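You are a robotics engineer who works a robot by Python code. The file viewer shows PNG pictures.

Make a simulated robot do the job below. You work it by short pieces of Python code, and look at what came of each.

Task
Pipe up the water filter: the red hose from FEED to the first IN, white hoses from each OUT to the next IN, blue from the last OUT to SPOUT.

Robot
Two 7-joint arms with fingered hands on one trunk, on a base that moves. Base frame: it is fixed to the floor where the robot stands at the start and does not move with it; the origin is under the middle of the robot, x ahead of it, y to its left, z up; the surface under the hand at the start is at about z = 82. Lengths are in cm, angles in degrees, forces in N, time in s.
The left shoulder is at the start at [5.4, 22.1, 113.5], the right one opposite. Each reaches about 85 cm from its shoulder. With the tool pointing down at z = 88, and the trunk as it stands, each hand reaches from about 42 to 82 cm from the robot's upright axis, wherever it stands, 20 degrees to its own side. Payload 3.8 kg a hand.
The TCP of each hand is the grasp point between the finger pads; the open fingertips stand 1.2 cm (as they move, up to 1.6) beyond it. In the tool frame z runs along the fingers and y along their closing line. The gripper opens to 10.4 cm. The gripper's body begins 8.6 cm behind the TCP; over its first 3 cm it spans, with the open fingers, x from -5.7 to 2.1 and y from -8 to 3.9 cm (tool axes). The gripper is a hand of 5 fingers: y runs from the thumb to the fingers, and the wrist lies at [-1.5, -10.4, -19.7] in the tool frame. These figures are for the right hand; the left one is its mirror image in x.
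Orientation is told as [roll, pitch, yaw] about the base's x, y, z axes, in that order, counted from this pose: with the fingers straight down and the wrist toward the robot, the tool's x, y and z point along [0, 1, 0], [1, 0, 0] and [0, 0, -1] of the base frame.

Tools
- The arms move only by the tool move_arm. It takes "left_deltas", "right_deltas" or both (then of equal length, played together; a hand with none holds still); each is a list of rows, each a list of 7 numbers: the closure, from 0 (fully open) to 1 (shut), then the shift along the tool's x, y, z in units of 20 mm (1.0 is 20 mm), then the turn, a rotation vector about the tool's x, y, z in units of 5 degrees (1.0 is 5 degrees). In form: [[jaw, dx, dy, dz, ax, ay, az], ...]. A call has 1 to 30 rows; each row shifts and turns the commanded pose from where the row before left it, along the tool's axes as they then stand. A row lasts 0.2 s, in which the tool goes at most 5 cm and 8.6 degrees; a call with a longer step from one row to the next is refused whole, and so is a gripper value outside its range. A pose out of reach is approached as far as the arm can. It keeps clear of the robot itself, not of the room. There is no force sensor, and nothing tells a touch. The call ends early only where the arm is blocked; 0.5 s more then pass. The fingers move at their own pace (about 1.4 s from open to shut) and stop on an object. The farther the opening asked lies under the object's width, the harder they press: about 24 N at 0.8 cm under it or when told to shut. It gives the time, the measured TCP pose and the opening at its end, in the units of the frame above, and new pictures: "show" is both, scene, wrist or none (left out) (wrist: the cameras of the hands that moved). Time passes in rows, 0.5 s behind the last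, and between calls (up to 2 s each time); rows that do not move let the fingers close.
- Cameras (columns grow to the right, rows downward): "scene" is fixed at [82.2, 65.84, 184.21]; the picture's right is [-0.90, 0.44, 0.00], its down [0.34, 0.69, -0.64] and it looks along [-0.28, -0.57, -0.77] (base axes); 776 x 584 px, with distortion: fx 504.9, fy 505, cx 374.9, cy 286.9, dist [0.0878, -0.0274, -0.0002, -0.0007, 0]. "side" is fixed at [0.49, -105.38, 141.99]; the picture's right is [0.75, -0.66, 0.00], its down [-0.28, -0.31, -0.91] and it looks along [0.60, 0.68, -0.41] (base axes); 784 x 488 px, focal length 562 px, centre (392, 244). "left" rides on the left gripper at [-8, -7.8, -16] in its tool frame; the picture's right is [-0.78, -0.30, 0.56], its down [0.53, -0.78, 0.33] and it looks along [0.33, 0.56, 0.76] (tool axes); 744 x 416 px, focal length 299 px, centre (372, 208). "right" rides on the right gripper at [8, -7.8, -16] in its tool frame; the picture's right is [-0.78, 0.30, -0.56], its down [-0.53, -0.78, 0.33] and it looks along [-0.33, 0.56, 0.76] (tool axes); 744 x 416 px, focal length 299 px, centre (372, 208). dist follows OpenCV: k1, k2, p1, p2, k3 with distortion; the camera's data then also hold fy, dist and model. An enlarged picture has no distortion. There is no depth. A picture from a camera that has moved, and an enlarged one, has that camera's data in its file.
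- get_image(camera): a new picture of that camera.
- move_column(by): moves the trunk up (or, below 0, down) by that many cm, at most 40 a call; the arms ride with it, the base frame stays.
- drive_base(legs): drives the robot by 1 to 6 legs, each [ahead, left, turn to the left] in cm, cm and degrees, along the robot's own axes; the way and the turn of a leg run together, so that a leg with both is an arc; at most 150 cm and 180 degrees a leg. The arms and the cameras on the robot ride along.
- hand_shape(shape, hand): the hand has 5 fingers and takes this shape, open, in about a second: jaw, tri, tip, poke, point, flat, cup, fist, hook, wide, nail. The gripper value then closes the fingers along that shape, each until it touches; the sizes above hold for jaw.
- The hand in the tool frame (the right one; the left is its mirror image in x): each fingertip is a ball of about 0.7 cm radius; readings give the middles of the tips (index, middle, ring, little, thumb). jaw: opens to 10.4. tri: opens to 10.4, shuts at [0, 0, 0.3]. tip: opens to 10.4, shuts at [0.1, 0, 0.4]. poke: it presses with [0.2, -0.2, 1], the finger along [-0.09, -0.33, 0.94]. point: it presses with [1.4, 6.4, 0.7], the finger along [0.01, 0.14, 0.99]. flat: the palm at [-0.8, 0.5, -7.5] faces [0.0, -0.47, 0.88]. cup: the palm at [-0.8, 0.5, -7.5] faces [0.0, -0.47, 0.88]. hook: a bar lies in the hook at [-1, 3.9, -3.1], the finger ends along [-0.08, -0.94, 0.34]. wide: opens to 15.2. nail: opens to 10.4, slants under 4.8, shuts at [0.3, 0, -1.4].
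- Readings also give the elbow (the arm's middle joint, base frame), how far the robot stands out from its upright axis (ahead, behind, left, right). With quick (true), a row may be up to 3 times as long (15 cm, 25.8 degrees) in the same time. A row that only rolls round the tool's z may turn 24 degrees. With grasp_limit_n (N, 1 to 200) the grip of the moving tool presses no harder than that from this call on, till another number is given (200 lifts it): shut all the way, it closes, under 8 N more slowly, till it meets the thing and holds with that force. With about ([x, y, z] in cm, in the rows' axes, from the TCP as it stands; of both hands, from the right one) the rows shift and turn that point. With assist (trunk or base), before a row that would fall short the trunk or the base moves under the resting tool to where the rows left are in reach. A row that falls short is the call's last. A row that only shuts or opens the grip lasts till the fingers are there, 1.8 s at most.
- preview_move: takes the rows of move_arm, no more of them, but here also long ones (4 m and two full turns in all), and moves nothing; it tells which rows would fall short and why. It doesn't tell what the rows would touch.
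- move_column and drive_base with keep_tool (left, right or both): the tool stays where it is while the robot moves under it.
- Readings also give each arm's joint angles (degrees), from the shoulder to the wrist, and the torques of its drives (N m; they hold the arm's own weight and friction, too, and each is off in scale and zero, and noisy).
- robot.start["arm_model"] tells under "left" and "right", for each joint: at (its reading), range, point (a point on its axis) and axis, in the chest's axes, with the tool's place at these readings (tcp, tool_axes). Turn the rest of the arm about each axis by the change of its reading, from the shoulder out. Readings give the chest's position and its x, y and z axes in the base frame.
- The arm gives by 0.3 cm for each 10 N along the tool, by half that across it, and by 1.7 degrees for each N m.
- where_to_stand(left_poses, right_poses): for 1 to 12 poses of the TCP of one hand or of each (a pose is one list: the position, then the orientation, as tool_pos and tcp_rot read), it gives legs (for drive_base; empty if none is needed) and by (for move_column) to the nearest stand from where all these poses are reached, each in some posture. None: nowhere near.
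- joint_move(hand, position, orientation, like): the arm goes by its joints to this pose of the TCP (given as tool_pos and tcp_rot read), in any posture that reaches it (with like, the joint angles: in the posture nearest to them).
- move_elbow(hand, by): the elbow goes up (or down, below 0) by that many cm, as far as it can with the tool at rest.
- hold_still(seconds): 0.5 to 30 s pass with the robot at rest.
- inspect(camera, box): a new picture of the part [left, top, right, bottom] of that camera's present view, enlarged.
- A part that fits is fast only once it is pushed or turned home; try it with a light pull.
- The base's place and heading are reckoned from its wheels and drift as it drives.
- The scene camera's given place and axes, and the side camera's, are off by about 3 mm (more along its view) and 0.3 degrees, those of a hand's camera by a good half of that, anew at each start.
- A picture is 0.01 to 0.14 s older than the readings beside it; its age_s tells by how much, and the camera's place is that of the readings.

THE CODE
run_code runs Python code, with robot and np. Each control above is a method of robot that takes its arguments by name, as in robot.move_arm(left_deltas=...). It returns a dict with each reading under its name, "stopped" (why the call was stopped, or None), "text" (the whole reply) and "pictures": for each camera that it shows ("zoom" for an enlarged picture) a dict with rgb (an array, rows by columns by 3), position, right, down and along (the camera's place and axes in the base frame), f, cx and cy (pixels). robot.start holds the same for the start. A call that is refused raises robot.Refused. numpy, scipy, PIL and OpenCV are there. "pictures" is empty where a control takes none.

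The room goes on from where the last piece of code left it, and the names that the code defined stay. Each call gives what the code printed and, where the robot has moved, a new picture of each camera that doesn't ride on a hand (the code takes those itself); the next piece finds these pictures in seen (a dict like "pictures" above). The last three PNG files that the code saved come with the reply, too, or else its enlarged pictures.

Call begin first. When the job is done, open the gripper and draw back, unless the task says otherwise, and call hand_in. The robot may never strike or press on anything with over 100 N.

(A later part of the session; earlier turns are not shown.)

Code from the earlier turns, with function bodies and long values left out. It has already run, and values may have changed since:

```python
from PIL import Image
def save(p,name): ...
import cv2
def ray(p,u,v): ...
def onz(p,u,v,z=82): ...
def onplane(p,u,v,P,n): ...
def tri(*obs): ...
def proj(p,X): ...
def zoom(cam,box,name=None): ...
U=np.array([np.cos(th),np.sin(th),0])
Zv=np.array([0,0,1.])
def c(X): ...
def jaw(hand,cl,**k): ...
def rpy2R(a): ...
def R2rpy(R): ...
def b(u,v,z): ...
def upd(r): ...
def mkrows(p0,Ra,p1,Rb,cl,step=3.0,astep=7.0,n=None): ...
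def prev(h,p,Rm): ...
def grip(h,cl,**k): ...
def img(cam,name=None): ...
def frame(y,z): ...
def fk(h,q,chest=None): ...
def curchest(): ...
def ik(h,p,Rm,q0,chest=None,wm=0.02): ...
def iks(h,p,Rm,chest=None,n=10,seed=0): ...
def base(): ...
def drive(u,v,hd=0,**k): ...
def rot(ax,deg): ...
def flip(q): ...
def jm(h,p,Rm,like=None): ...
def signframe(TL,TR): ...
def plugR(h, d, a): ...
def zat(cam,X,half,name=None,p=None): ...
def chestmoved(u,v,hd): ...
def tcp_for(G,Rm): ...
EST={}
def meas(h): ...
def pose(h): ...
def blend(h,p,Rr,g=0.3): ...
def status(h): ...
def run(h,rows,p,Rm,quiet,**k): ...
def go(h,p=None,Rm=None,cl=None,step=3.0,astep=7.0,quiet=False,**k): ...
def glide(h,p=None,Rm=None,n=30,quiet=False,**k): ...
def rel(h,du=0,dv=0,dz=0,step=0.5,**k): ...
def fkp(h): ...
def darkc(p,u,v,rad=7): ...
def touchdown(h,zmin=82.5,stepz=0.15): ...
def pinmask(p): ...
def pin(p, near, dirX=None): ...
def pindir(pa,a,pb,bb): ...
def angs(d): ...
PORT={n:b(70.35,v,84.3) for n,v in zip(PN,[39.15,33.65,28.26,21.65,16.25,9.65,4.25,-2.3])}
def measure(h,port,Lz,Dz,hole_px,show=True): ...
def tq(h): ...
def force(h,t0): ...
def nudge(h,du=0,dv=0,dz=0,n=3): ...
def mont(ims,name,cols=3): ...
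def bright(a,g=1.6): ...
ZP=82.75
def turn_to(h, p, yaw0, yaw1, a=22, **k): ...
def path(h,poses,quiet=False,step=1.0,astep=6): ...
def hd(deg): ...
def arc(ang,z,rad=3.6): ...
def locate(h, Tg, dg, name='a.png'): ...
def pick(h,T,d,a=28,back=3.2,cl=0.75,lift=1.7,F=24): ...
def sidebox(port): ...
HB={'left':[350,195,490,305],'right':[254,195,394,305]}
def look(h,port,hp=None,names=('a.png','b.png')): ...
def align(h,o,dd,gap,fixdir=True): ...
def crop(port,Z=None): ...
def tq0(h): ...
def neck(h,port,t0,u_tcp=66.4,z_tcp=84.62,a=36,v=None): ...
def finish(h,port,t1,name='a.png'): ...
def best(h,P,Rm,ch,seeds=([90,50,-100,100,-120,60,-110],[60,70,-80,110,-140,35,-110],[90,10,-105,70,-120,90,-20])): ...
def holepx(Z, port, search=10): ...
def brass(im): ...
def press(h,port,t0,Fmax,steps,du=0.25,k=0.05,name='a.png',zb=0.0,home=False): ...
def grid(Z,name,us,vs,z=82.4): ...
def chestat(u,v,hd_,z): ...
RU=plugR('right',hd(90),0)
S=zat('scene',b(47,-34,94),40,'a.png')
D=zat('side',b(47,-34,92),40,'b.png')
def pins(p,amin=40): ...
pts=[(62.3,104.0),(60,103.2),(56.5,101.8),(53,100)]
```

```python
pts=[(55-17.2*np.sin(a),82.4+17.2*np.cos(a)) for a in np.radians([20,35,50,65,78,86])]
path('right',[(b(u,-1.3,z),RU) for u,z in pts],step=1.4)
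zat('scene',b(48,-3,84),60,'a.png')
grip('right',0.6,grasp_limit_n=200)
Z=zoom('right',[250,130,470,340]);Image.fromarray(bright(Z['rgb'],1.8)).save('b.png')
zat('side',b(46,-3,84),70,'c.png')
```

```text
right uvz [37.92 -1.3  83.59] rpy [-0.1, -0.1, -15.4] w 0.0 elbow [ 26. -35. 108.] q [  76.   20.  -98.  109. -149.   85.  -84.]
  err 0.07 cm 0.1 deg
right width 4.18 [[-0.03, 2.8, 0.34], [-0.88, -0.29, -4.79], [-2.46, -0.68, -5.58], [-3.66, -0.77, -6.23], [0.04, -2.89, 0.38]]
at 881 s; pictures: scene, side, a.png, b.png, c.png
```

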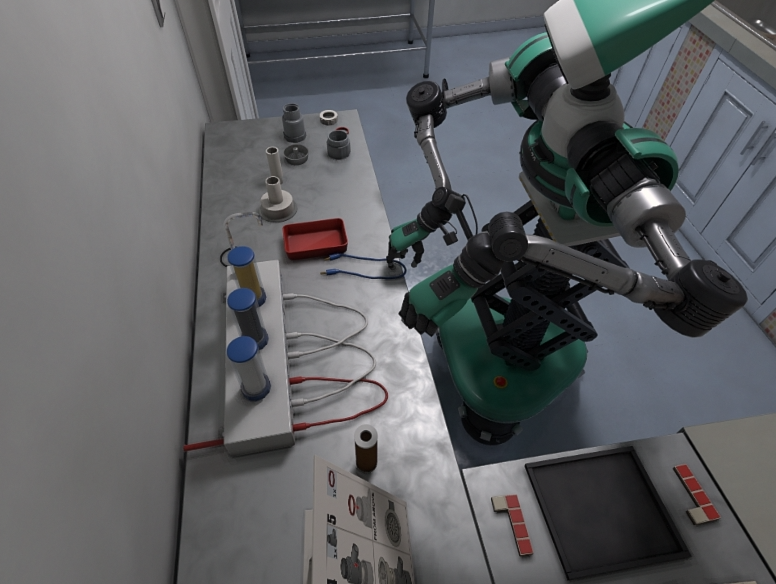

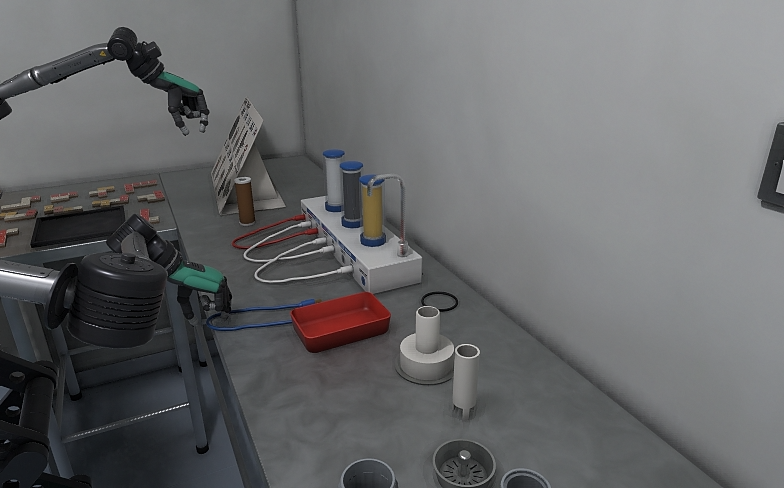

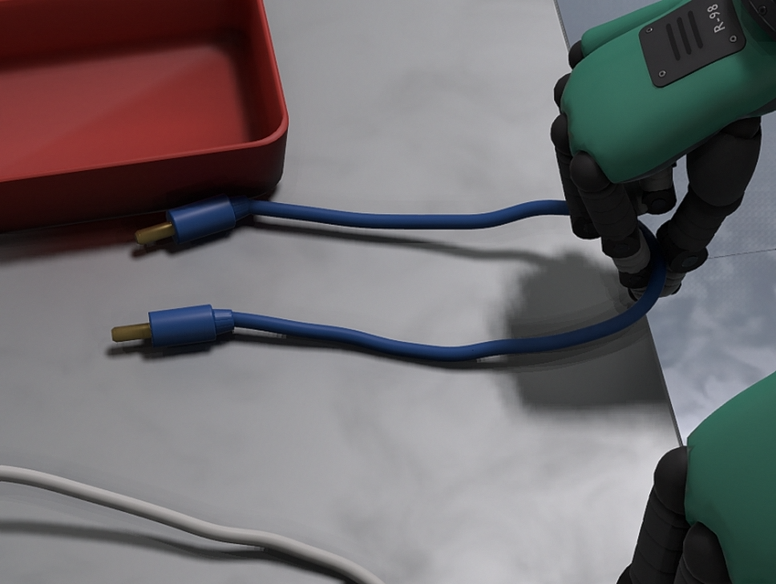

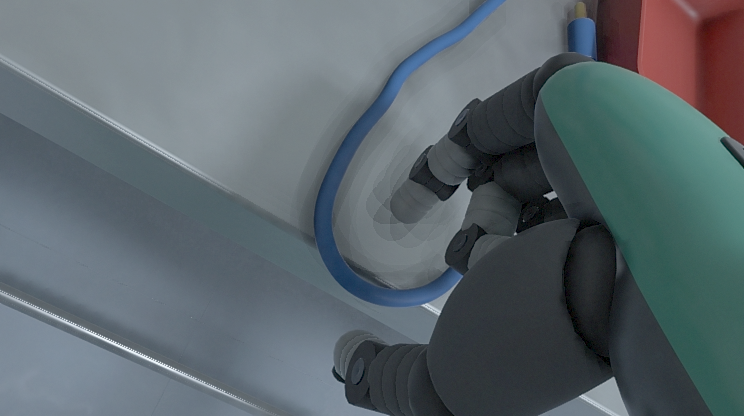

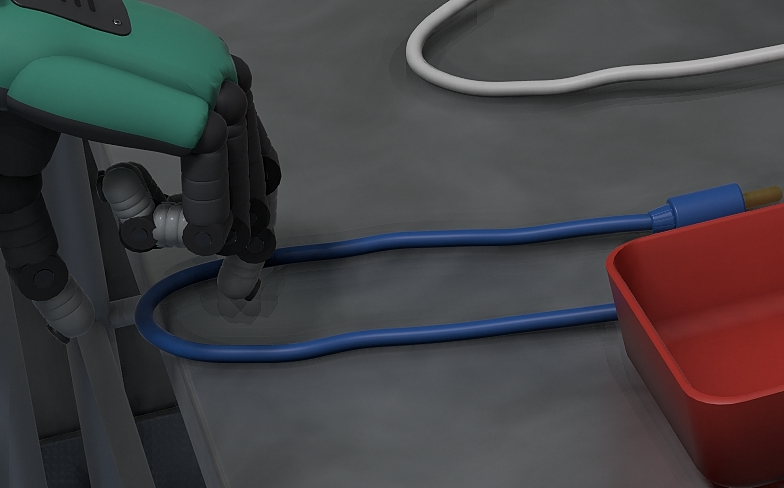

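```python
rel('right',0,0,6,step=1.5)
go('right',b(40,-42,118),plugR('right',hd(74),0),step=3)
Z1=zat('scene',b(52,-3,82.7),60);grid(Z1,'a.png',range(36,72,2),range(-14,14,2),z=ZP)
for bs in [(6,-4),(4,-8),(6,-10),(3,-12),(6,-14)]:
    ch=chestat(bs[0],bs[1],0,118.7)
    print(bs,[best('left',P,plugR('left',hd(y),a),ch) for P,y,a in [(b(55,-3.5,83.3),0,28),(b(67,9.65,84.8),0,30),(b(67,-2.3,84.6),0,36),(b(56,-5,83.3),-30,28)]])
```

```text
right uvz [37.8  -1.19 89.69] rpy [-0.1, -0.1, -15.4] w 4.2 elbow [ 26. -36. 111.] q [  81.   20.  -93.  113. -143.   91.  -86.]
  err 0.15 cm 0.1 deg
right uvz [ 40.08 -42.07 117.9 ] rpy [0.0, 0.0, -31.1] w 4.2 elbow [  7. -56. 120.] q [ 102.   80.  -60.  115. -103.   97. -134.]
  err 0.14 cm 0.3 deg
(6, -4) [([96, -3, -121, 83, -112, 97, 10], 18), ([95, 15, -118, 76, -124, 88, -8], 27), ([89, -5, -116, 58, -126, 92, -4], 18), ([95, 8, -120, 98, -133, 87, -8], 27)]
(4, -8) [([97, 3, -122, 86, -114, 95, 8], 20), ([94, 19, -117, 75, -127, 85, -13], 30), ([90, 0, -116, 60, -127, 89, -6], 23), ([97, 14, -122, 100, -135, 84, -10], 25)]
(6, -10) [([99, 6, -124, 93, -113, 94, 12], 21), ([95, 25, -118, 82, -129, 86, -10], 29), ([92, 5, -119, 71, -126, 90, -1], 25), ([96, 19, -122, 106, -138, 86, -9], 25)]
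(3, -12) [([98, 10, -123, 90, -117, 93, 7], 22), ([93, 24, -116, 75, -130, 83, -16], 31), ([91, 6, -117, 64, -128, 86, -7], 29), ([96, 22, -121, 103, -139, 82, -13], 25)]
(6, -14) [([100, 13, -126, 99, -116, 93, 12], 21), ([94, 31, -117, 85, -132, 85, -13], 30), ([94, 12, -120, 77, -128, 88, -1], 27), ([97, 27, -123, 111, -142, 84, -10], 22)]
at 886 s; pictures: scene, side, a.png
```

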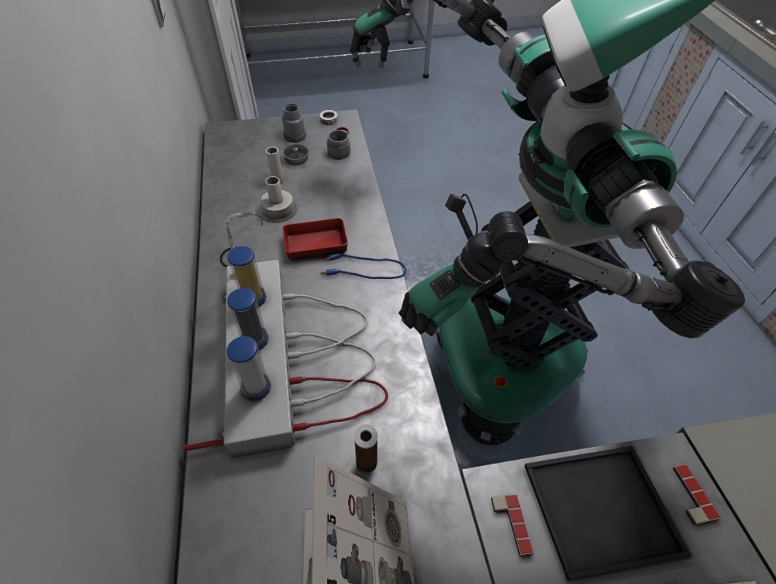

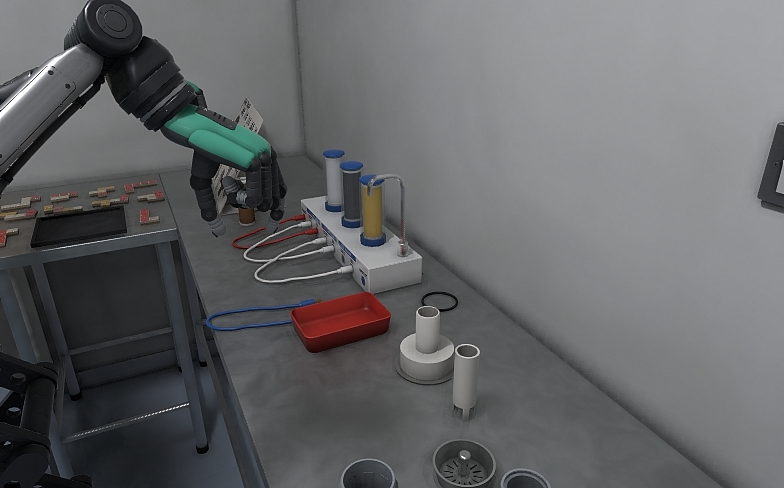

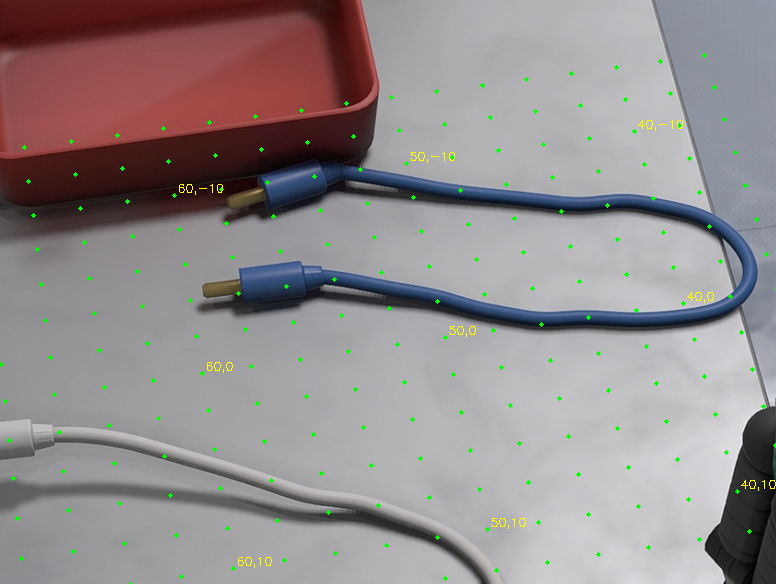

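```python
go('left',b(42,22,108),step=2.5)
go('right',b(34,-42,118),step=3)
drive(4,-8,0);EST.clear()
A=28;T=b(59.5,-4.0,ZP);d=hd(0);Rm=plugR('left',d,A)
grip('left',0.72,grasp_limit_n=200)
go('left',b(54,6,98),plugR('left',hd(-35),20),step=2.5)
go('left',tcp_for(T-d*3.2,Rm)+Zv*4.5,Rm,step=2)
T,d,Z=locate('left',T,d)
```

```text
left uvz [ 42.05  22.14 107.93] rpy [-10.2, -0.1, 4.4] w 2.62 elbow [  6.  44. 123.] q [ 134.   80. -114.  126. -108.   74. -109.]
  err 0.17 cm 0.1 deg
right uvz [ 33.98 -42.12 118.02] rpy [-0.1, -0.1, -31.3] w 4.2 elbow [  1. -57. 120.] q [ 101.   90.  -57.  126.  -96.   97. -132.]
  err 0.12 cm 0.1 deg
base (array([ 4.57, -7.82]), np.float64(-0.10000000000000142)) [51.4, 34.4, 57.4, 57.9]
left width 2.9 [[-0.03, 2.13, 0.4], [0.95, -0.5, -4.69], [2.52, -0.7, -5.54], [3.59, -0.85, -6.18], [0.0, -2.16, 0.31]]
left uvz [53.92  5.98 97.97] rpy [-20.0, 0.0, 39.5] w 2.9 elbow [ 31.  32. 125.] q [ 116.   42. -115.  123. -123.   88.  -35.]
  err 0.09 cm 0.1 deg
left uvz [56.08 -3.92 87.46] rpy [-28.1, -0.1, 74.8] w 2.9 elbow [ 38.  15. 117.] q [  94.    7. -112.   88. -119.  103.    3.]
  err 0.14 cm 0.2 deg
tip [60.23 -3.36 82.75] heading -0.2 pin len 1.49
at 895 s; pictures: scene, side, a.png
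```

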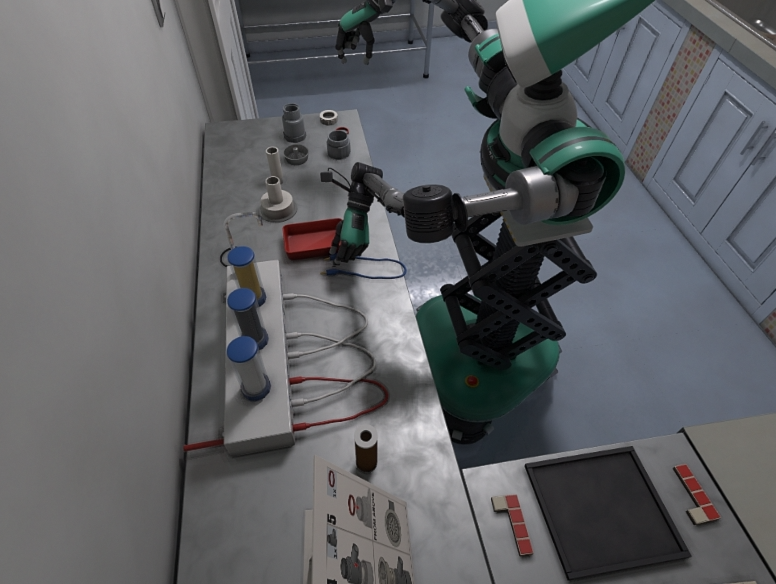

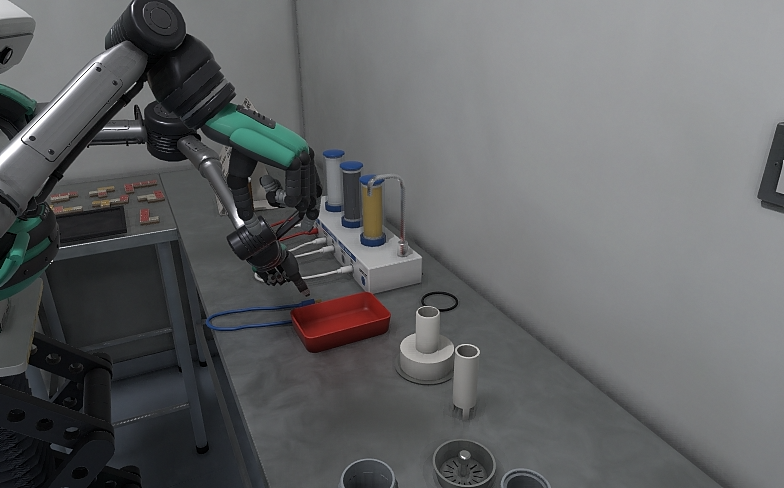

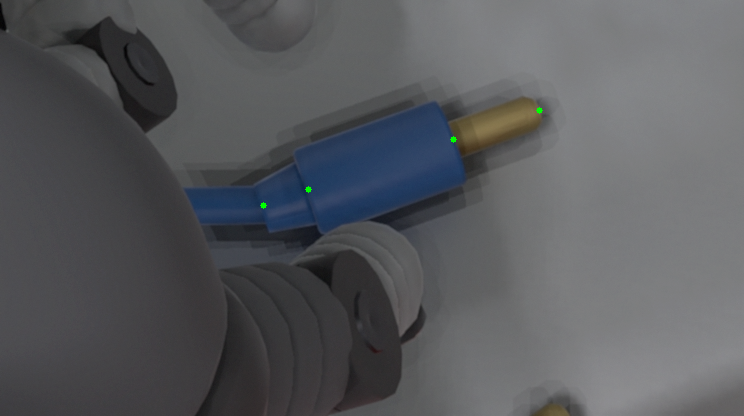

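```python
pick('left',T,d,A,lift=3.2)
zoom('left',HB['left'],'a.png')
port='OUT3';PORT[port]=b(70.5,9.5,84.35)
glide('left',b(60,8.5,86.6),plugR('left',hd(5),A),n=16)
Z1=zat('scene',b(56,0,82.7),60);grid(Z1,'b.png',range(36,72,2),range(-14,14,2),z=ZP)
zat('side',b(58,2,84),70,'c.png')
```

```text
cmd 83.68 meas 83.72 fk 83.78 tq 20.4
  cmd 83.53 meas 83.60 fk 83.64 tq 20.9
  cmd 83.38 meas 83.30 fk 83.43 tq 20.9
  cmd 83.23 meas 83.23 fk 83.32 tq 21.6
  cmd 83.08 meas 83.19 fk 83.25 tq 18.4
  cmd 82.93 meas 83.22 fk 83.31 tq 16.7
left width 1.31 [[0.01, 1.38, 0.41], [0.95, -0.5, -4.69], [2.54, -0.71, -5.53], [3.59, -0.85, -6.18], [-0.16, -1.63, 0.4]]
left width 0.86 [[-0.12, 0.99, 0.38], [0.84, -0.27, -5.02], [2.37, -0.69, -5.86], [3.63, -0.81, -6.46], [-0.23, -1.27, 0.31]]
left uvz [56.85 -3.29 86.26] rpy [-28.1, 0.1, 74.2] w 0.99 elbow [ 38.  15. 116.] q [  93.    7. -114.   86. -120.  101.    2.]
  err 0.12 cm 0.1 deg
  tq [15.81, -1.1, 6.34, 0.35, -0.42, 0.94, 0.06] tips [-0.26, 1.17, 0.37] [-0.13, -1.24, 0.28] w 0.99
left uvz [59.99  8.35 86.58] rpy [-27.8, 0.1, 79.3] w 1.0 elbow [ 36.  24. 118.] q [  97.   24. -116.   92. -122.   96.   -2.]
  err 0.15 cm 0.4 deg
at 908 s; pictures: scene, side, a.png, b.png, c.png
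```

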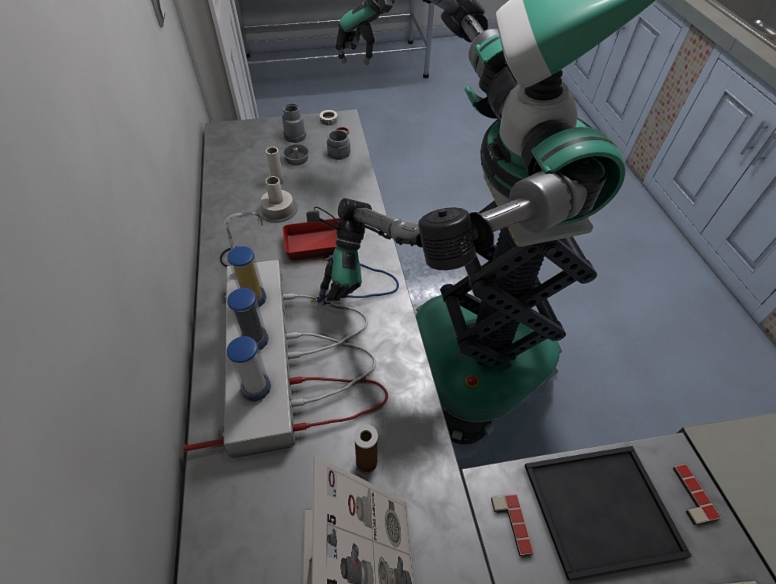

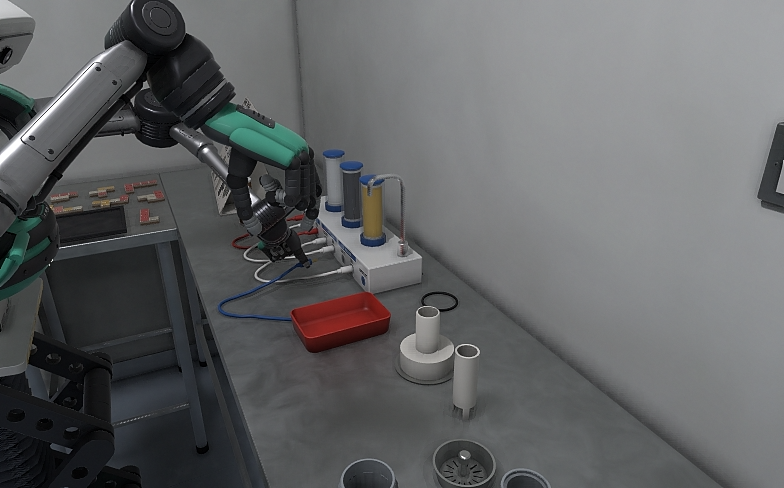

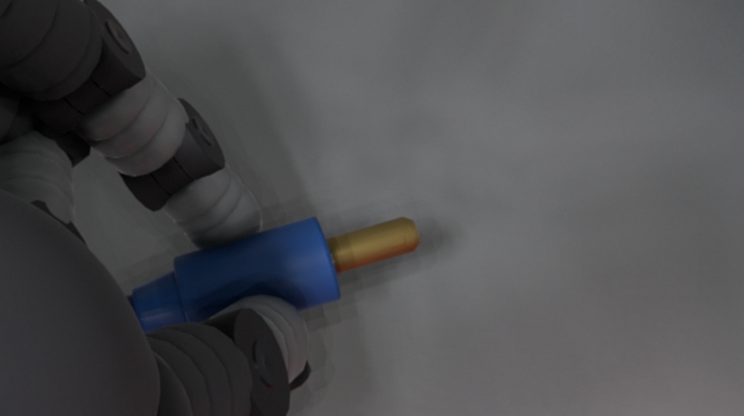

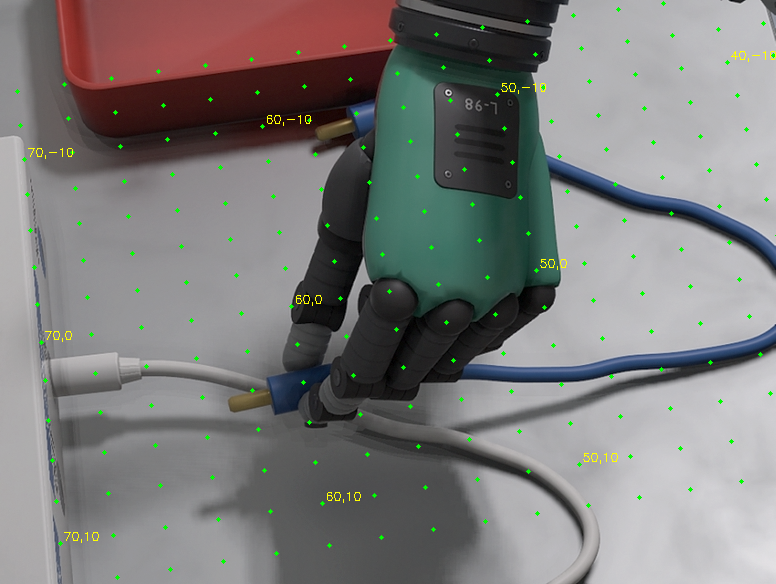

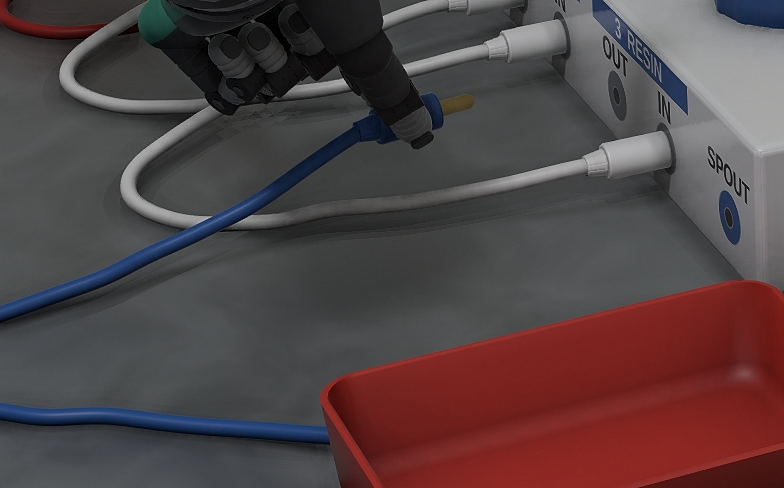

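```python
glide('left',PORT[port]-b(3.3,-0.2,-0.55)-U*2.5,plugR('left',U,A),n=12)
o,dd,H=look('left',port)
```

```text
left uvz [64.65  9.74 84.93] rpy [-28.0, 0.1, 75.1] w 1.0 elbow [ 37.  22. 117.] q [  95.   22. -118.   82. -125.   88.  -10.]
  err 0.07 cm 0.5 deg
tip [68.28  9.64 84.2 ] [0.15, 0.15] hole [70.48  9.68 84.34] [0.17, 0.17] hole-tip [2.2  0.04 0.14] yaw,pitch [1.4 0.9] px [416. 217.] [310. 245.]
at 911 s; pictures: scene, side, a.png, b.png
```

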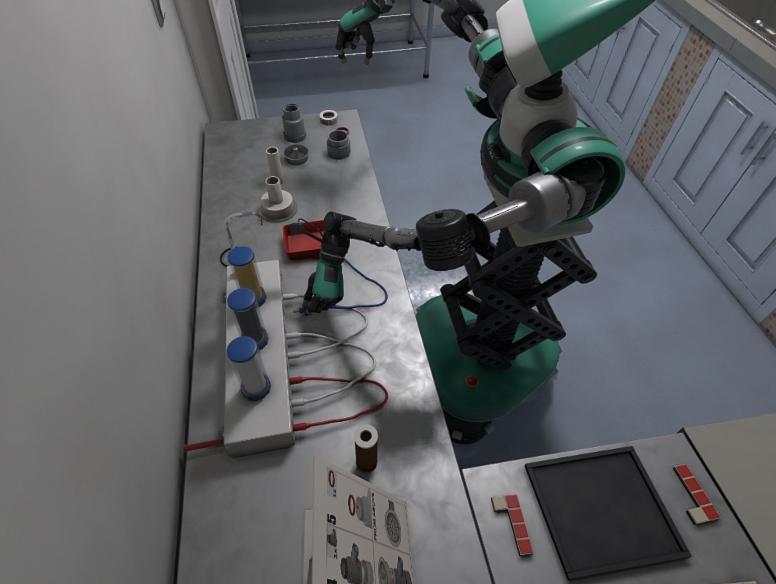

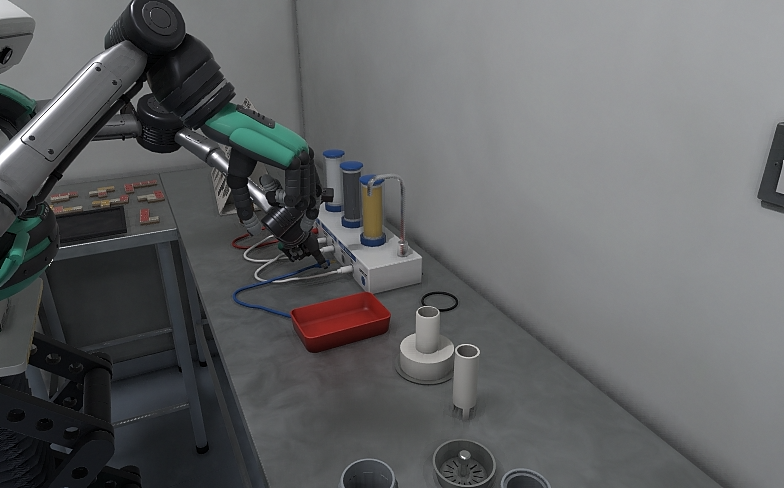

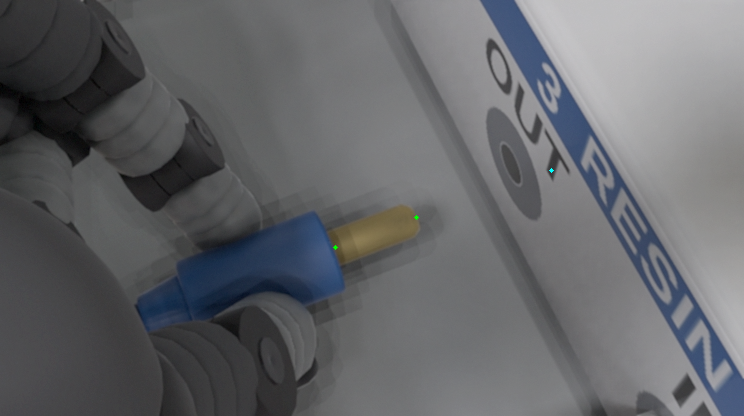

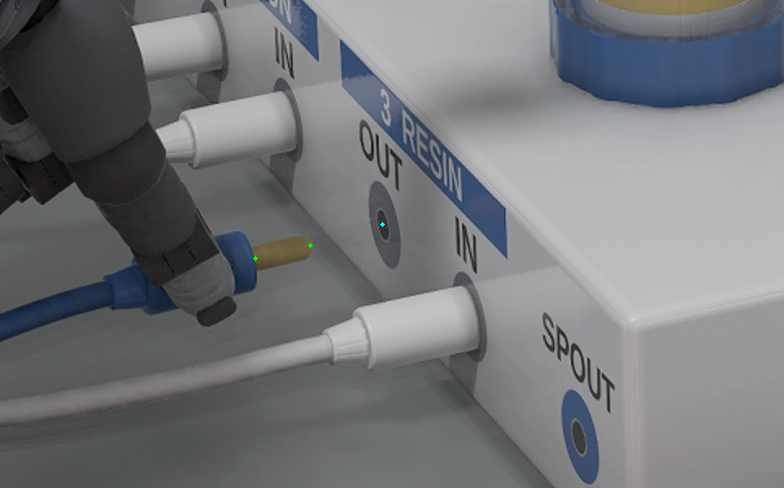

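```python
o,dd,H=look('left',port,(511,163));PORT[port]=H
align('left',o,dd,0.6)
o,dd,H=look('left',port)
```

```text
tip [68.29  9.64 84.2 ] [0.15, 0.15] hole [70.31 10.1  84.09] [0.15, 0.15] hole-tip [ 2.02  0.46 -0.11] yaw,pitch [1.3 0.9] px [416. 218.] [310. 245.]
tip [69.67  9.91 84.18] [0.13, 0.13] hole [70.55 10.26 84.02] [0.02, 0.02] hole-tip [ 0.87  0.35 -0.16] yaw,pitch [-0.4  0.3] px [416. 217.] [379. 220.]
at 912 s; pictures: scene, side, a.png, b.png
```

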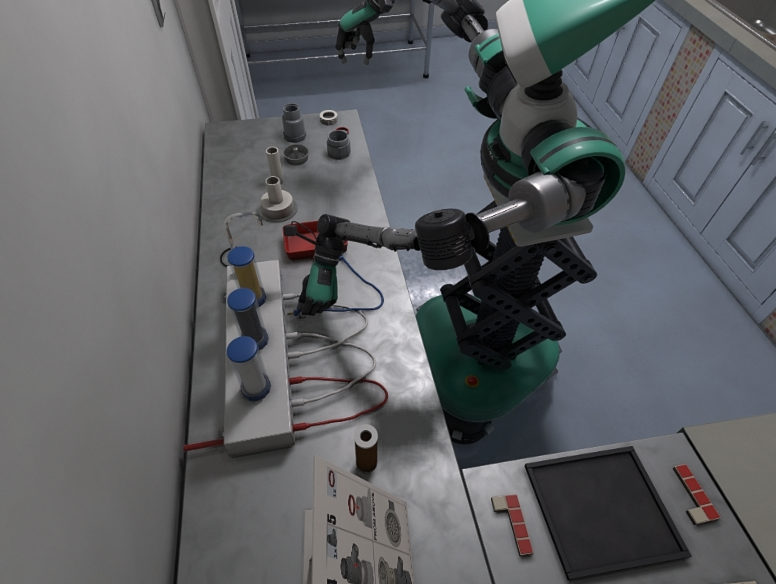

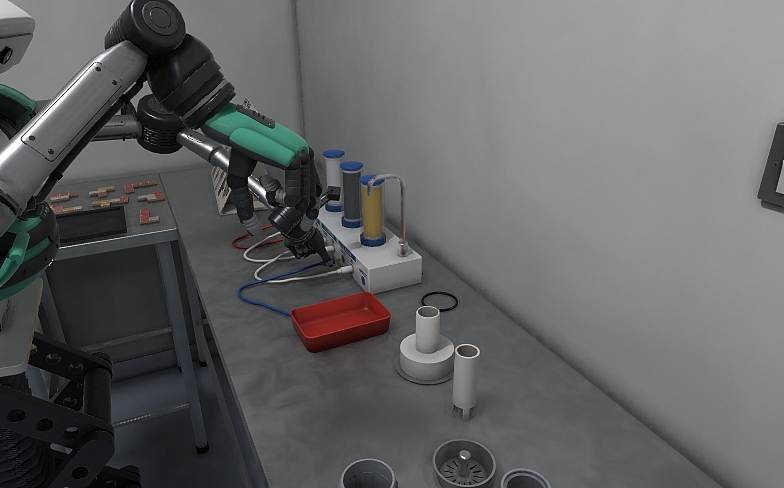

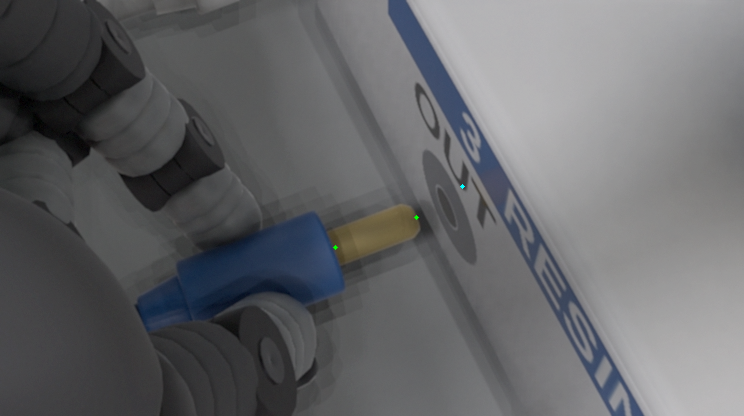

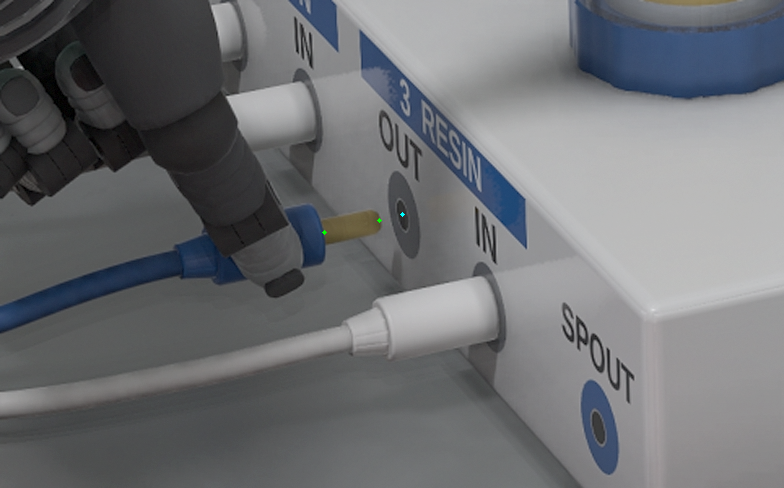

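```python
o,dd,H=look('left',port,(447,207));PORT[port]=H
align('left',o,dd,0.25,fixdir=False)
t0=tq0('left');press('left',port,t0,7.5,7)
zoom('left',HB['left'],'b.png')
```

```text
tip [69.67  9.91 84.18] [0.13, 0.13] hole [70.23  9.87 84.23] [0.13, 0.13] hole-tip [ 0.56 -0.04  0.05] yaw,pitch [-0.6  0.7] px [416. 217.] [379. 220.]
0 [66.68 10.19 84.84] F [-0.3  0.4  0.2] [-0.26, 1.17, 0.37] [-0.36, -1.32, 0.27] brass 2807
1 [66.93 10.24 84.89] F [-0.1  0.2  0.6] [-0.26, 1.17, 0.37] [-0.36, -1.32, 0.27] brass 2741
2 [67.16 10.21 84.93] F [1.8 0.1 1. ] [-0.07, 1.08, 0.41] [-0.22, -1.32, 0.32] brass 2474
3 [67.34 10.27 84.88] F [ 4.3 -0.4  0.2] [-0.06, 1.02, 0.41] [-0.06, -1.22, 0.33] brass 2270
4 [67.49 10.16 84.85] F [ 3.4 -0.5 -0.1] [-0.06, 1.02, 0.41] [-0.26, -1.25, 0.26] brass 1819
5 [67.72 10.18 84.96] F [ 4.3 -0.1  0.4] [-0.06, 1.02, 0.41] [-0.26, -1.25, 0.26] brass 1228
at 917 s; pictures: scene, side, a.png, b.png
```

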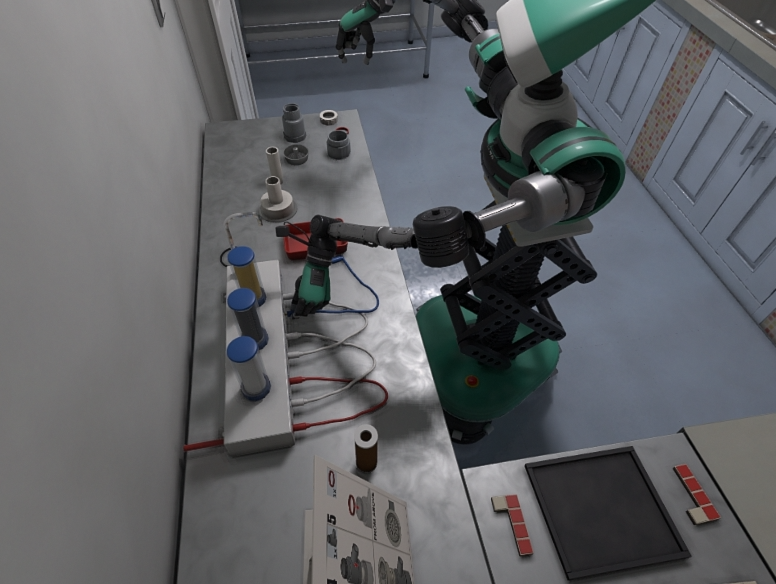

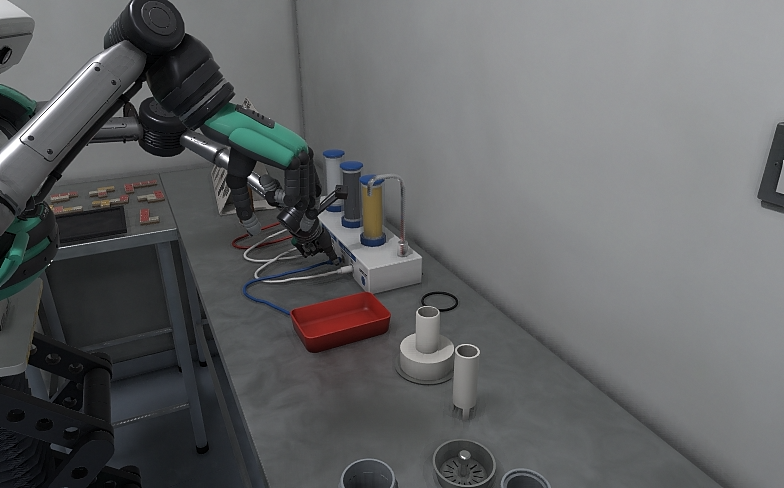

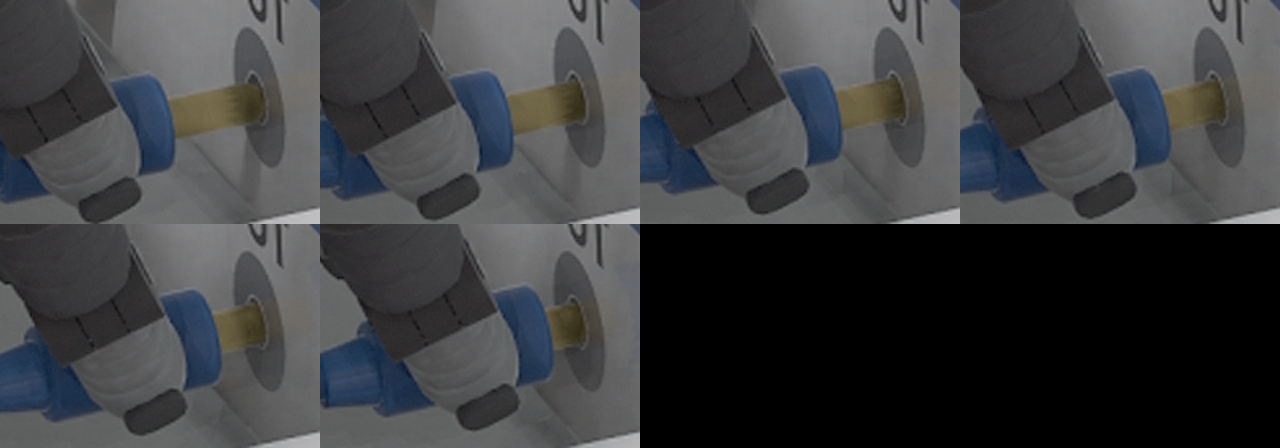

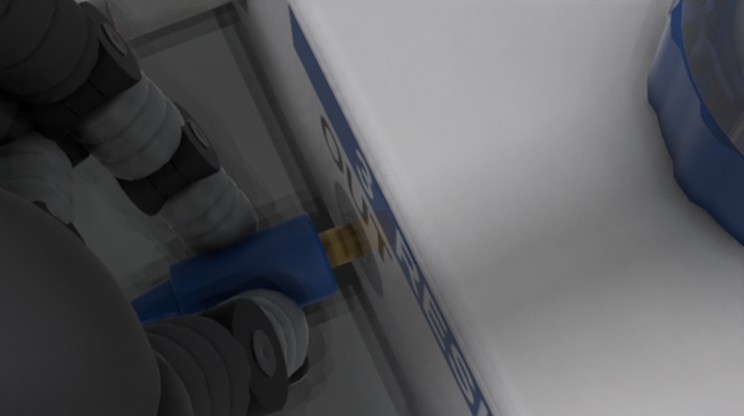

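```python
t1=neck('left',port,t0,u_tcp=65.85,z_tcp=84.6,v=10.1)
zoom('left',HB['left'],'b.png')
press('left',port,t1,22,9,du=0.3,zb=0,home=True)
zoom('left',HB['left'],'c.png')
```

```text
left width 2.13 [[0.01, 1.91, 0.37], [0.82, -0.36, -4.87], [2.44, -0.71, -5.57], [3.7, -0.76, -6.15], [-0.16, -1.99, 0.4]]
left uvz [65.84 10.1  84.59] rpy [-36.0, 0.4, 74.7] w 2.13 elbow [ 36.  23. 116.] q [  94.   22. -120.   83. -132.   85.   -2.]
  err 0.01 cm 0.4 deg
left width 0.0 [[-0.06, 0.89, 0.47], [0.93, -0.48, -5.3], [2.44, -0.75, -6.05], [3.69, -0.81, -6.64], [0.01, -0.93, 0.33]]
side load [-1.01 -1.33  0.32]
0 [65.93 10.27 84.67] F [ 3.6 -0.8 -1.3] [-0.06, 0.89, 0.47] [0.01, -0.93, 0.33] brass 1220
1 [66.04 10.21 84.8 ] F [ 9.4 -1.  -0.1] [-0.06, 0.89, 0.47] [0.01, -0.93, 0.33] brass 1194
2 [65.93 10.12 84.56] F [15.9  0.1 -1.6] [-0.06, 0.89, 0.47] [0.01, -0.93, 0.33] brass 989
3 [66.5  10.09 84.79] F [11.6 -0.1 -0.7] [-0.06, 0.89, 0.47] [-0.02, -0.76, 0.33] brass 0
4 [66.68 10.09 84.94] F [15.9  0.7 -0.7] [-0.06, 0.89, 0.47] [-0.02, -0.76, 0.33] brass 0
5 [66.68 10.03 84.91] F [19.9 -1.2 -1.6] [-0.06, 0.89, 0.47] [0.14, -0.83, 0.35] brass 0
at 927 s; pictures: scene, side, b.png, a.png, c.png
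```

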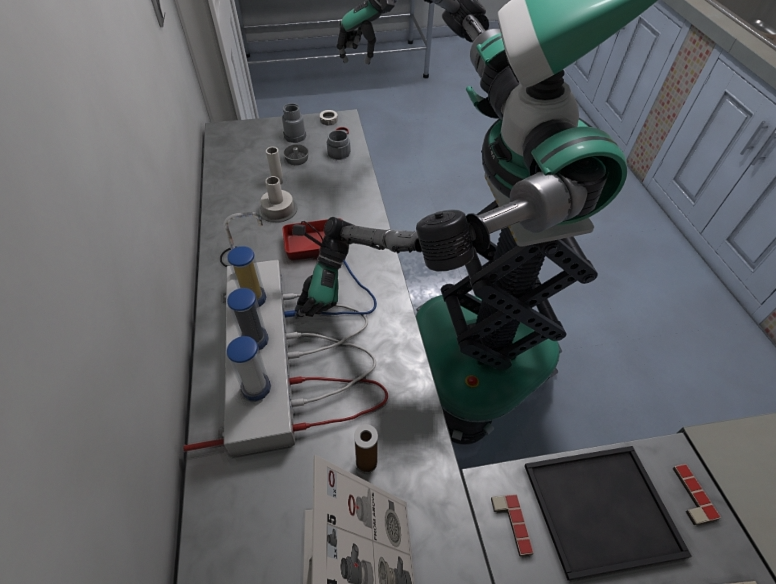

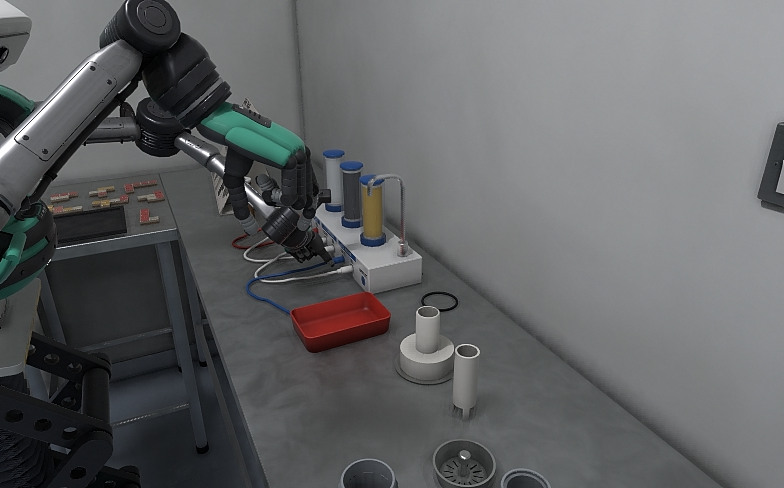

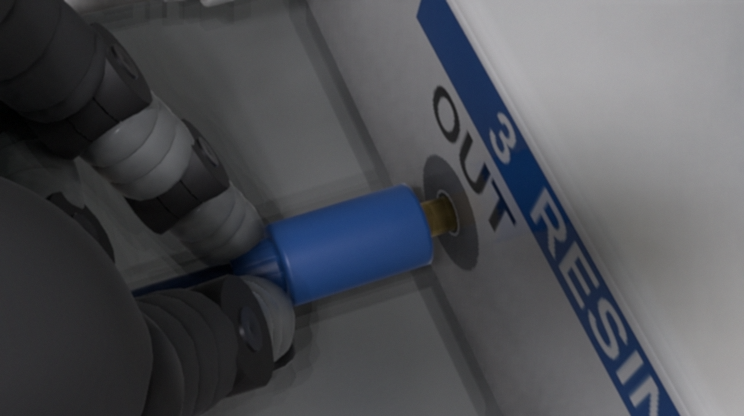

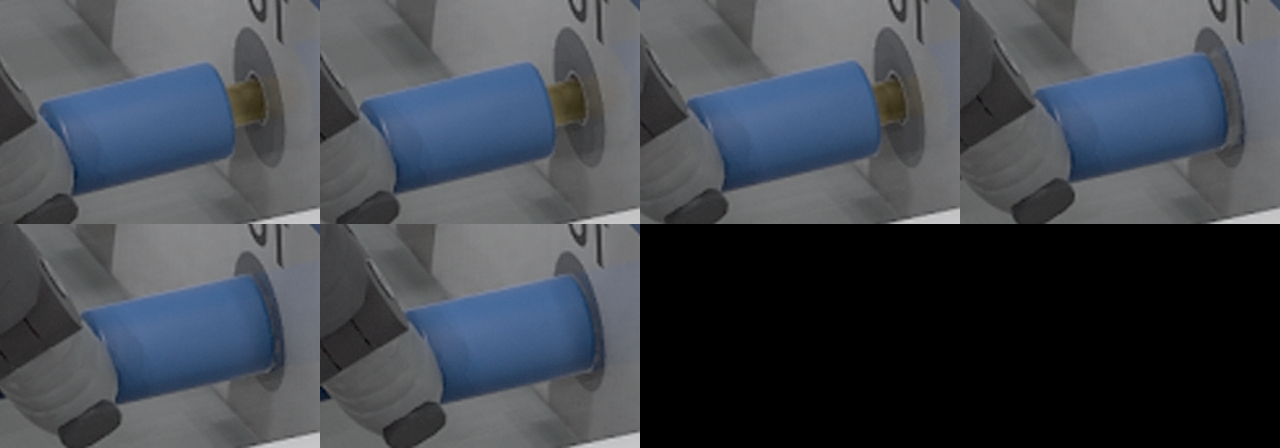

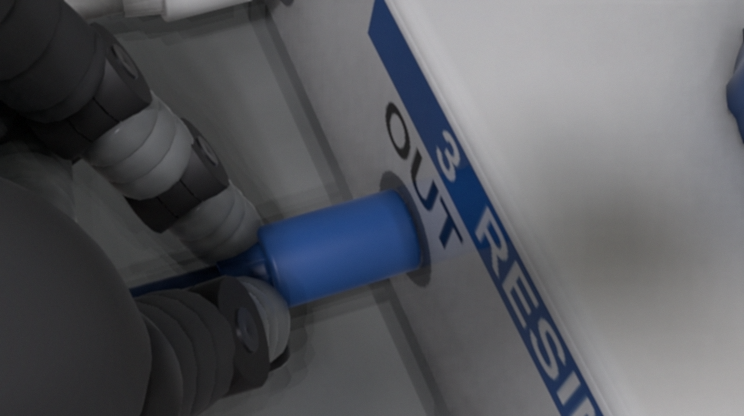

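```python
finish('left',port,t1)
go('left',b(60,6,92),plugR('left',U,28),step=2)
Z1=zat('scene',b(54,-4,82.7),50);grid(Z1,'b.png',range(44,72,2),range(-14,14,2),z=ZP)
img('left','c.png')
```

```text
pull [ 7.5 -0.4 -0.8]
 pull [-2.7  0.1 -0.8]
 pull [-5.6  0.2 -0.1]
 push [ 8.7 -1.5 -2.3]
 rest [ 2.2 -0.2 -0.1]
left width 2.68 [[0.06, 2.07, 0.4], [0.91, -0.46, -4.84], [2.54, -0.72, -5.54], [3.69, -0.81, -6.1], [-0.04, -2.07, 0.32]]
left uvz [59.97  6.16 91.97] rpy [-28.0, 0.0, 74.6] w 2.62 elbow [ 36.  24. 121.] q [ 103.   24. -115.   97. -119.   98.   -6.]
  err 0.16 cm 0.0 deg
at 935 s; pictures: scene, side, a.png, b.png, c.png
```

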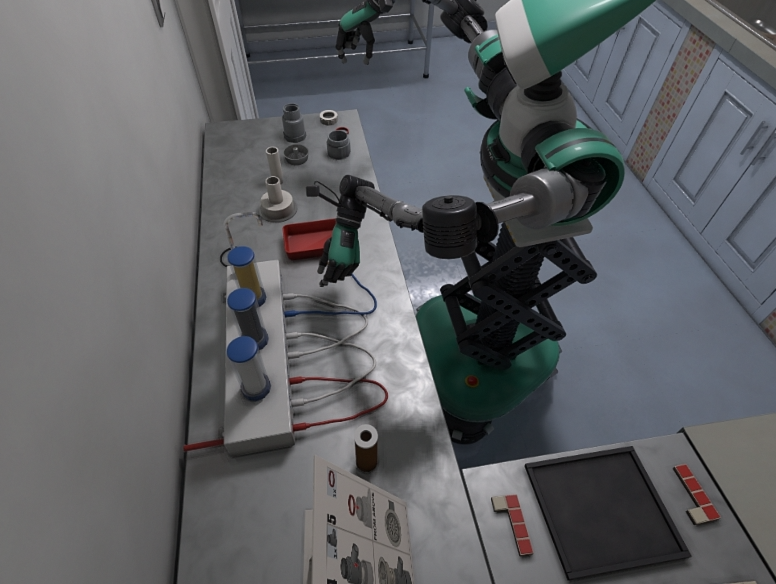

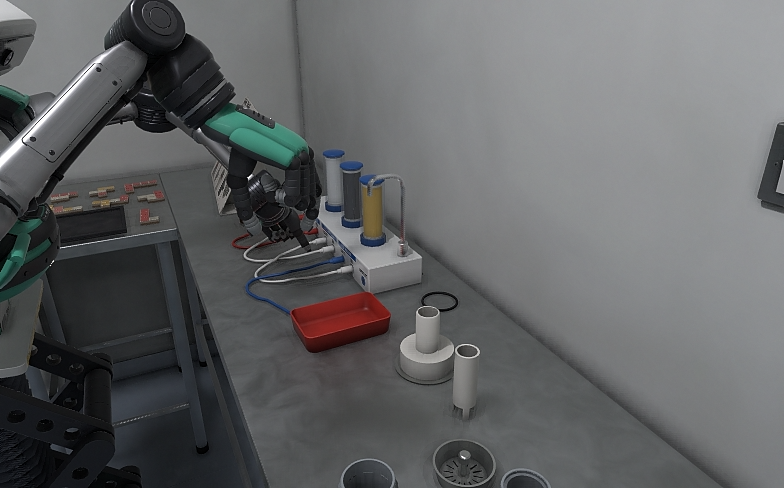

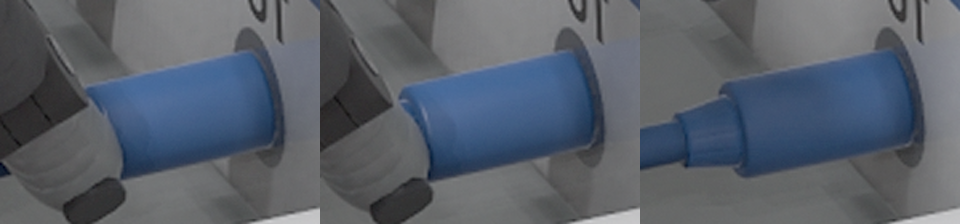

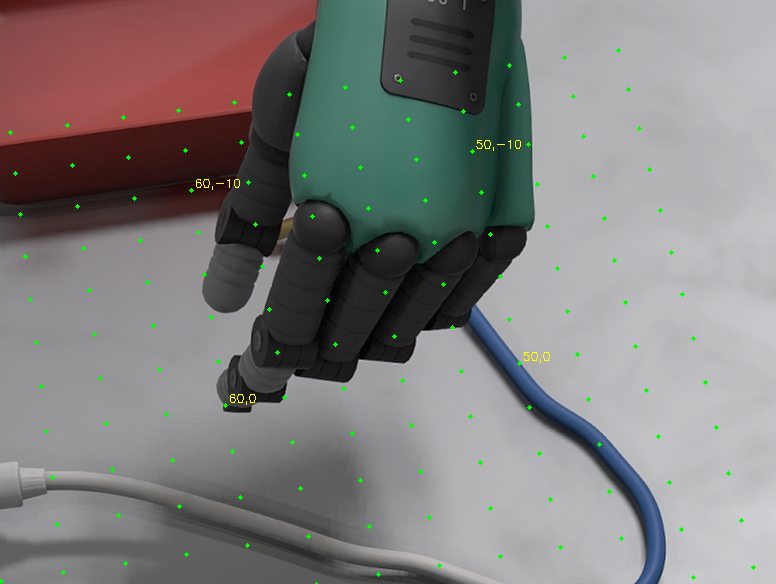

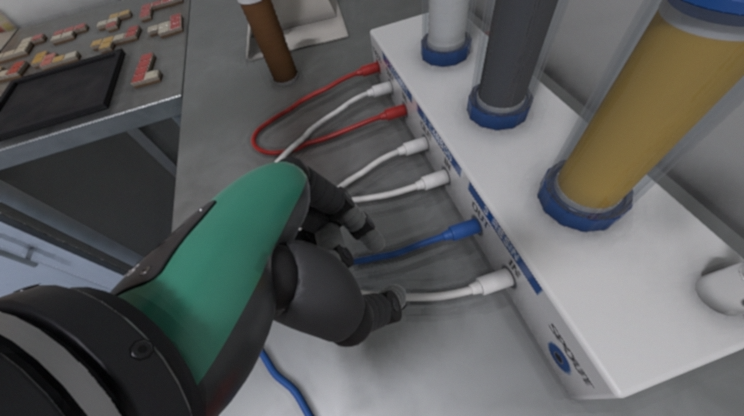

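```python
go('left',b(55,-5.5,90.5),plugR('left',hd(0),28),step=2)
Z=zat('left',b(56,-7.5,82.7),110);grid(Z,'a.png',range(48,64,1),range(-14,0,1),z=ZP)
img('left','b.png')
```

```text
left uvz [55.05 -5.5  90.51] rpy [-28.0, -0.1, 74.6] w 2.62 elbow [ 38.  14. 119.] q [  98.    6. -111.   90. -115.  106.    4.]
  err 0.05 cm 0.1 deg
at 937 s; pictures: scene, side, a.png, b.png
```

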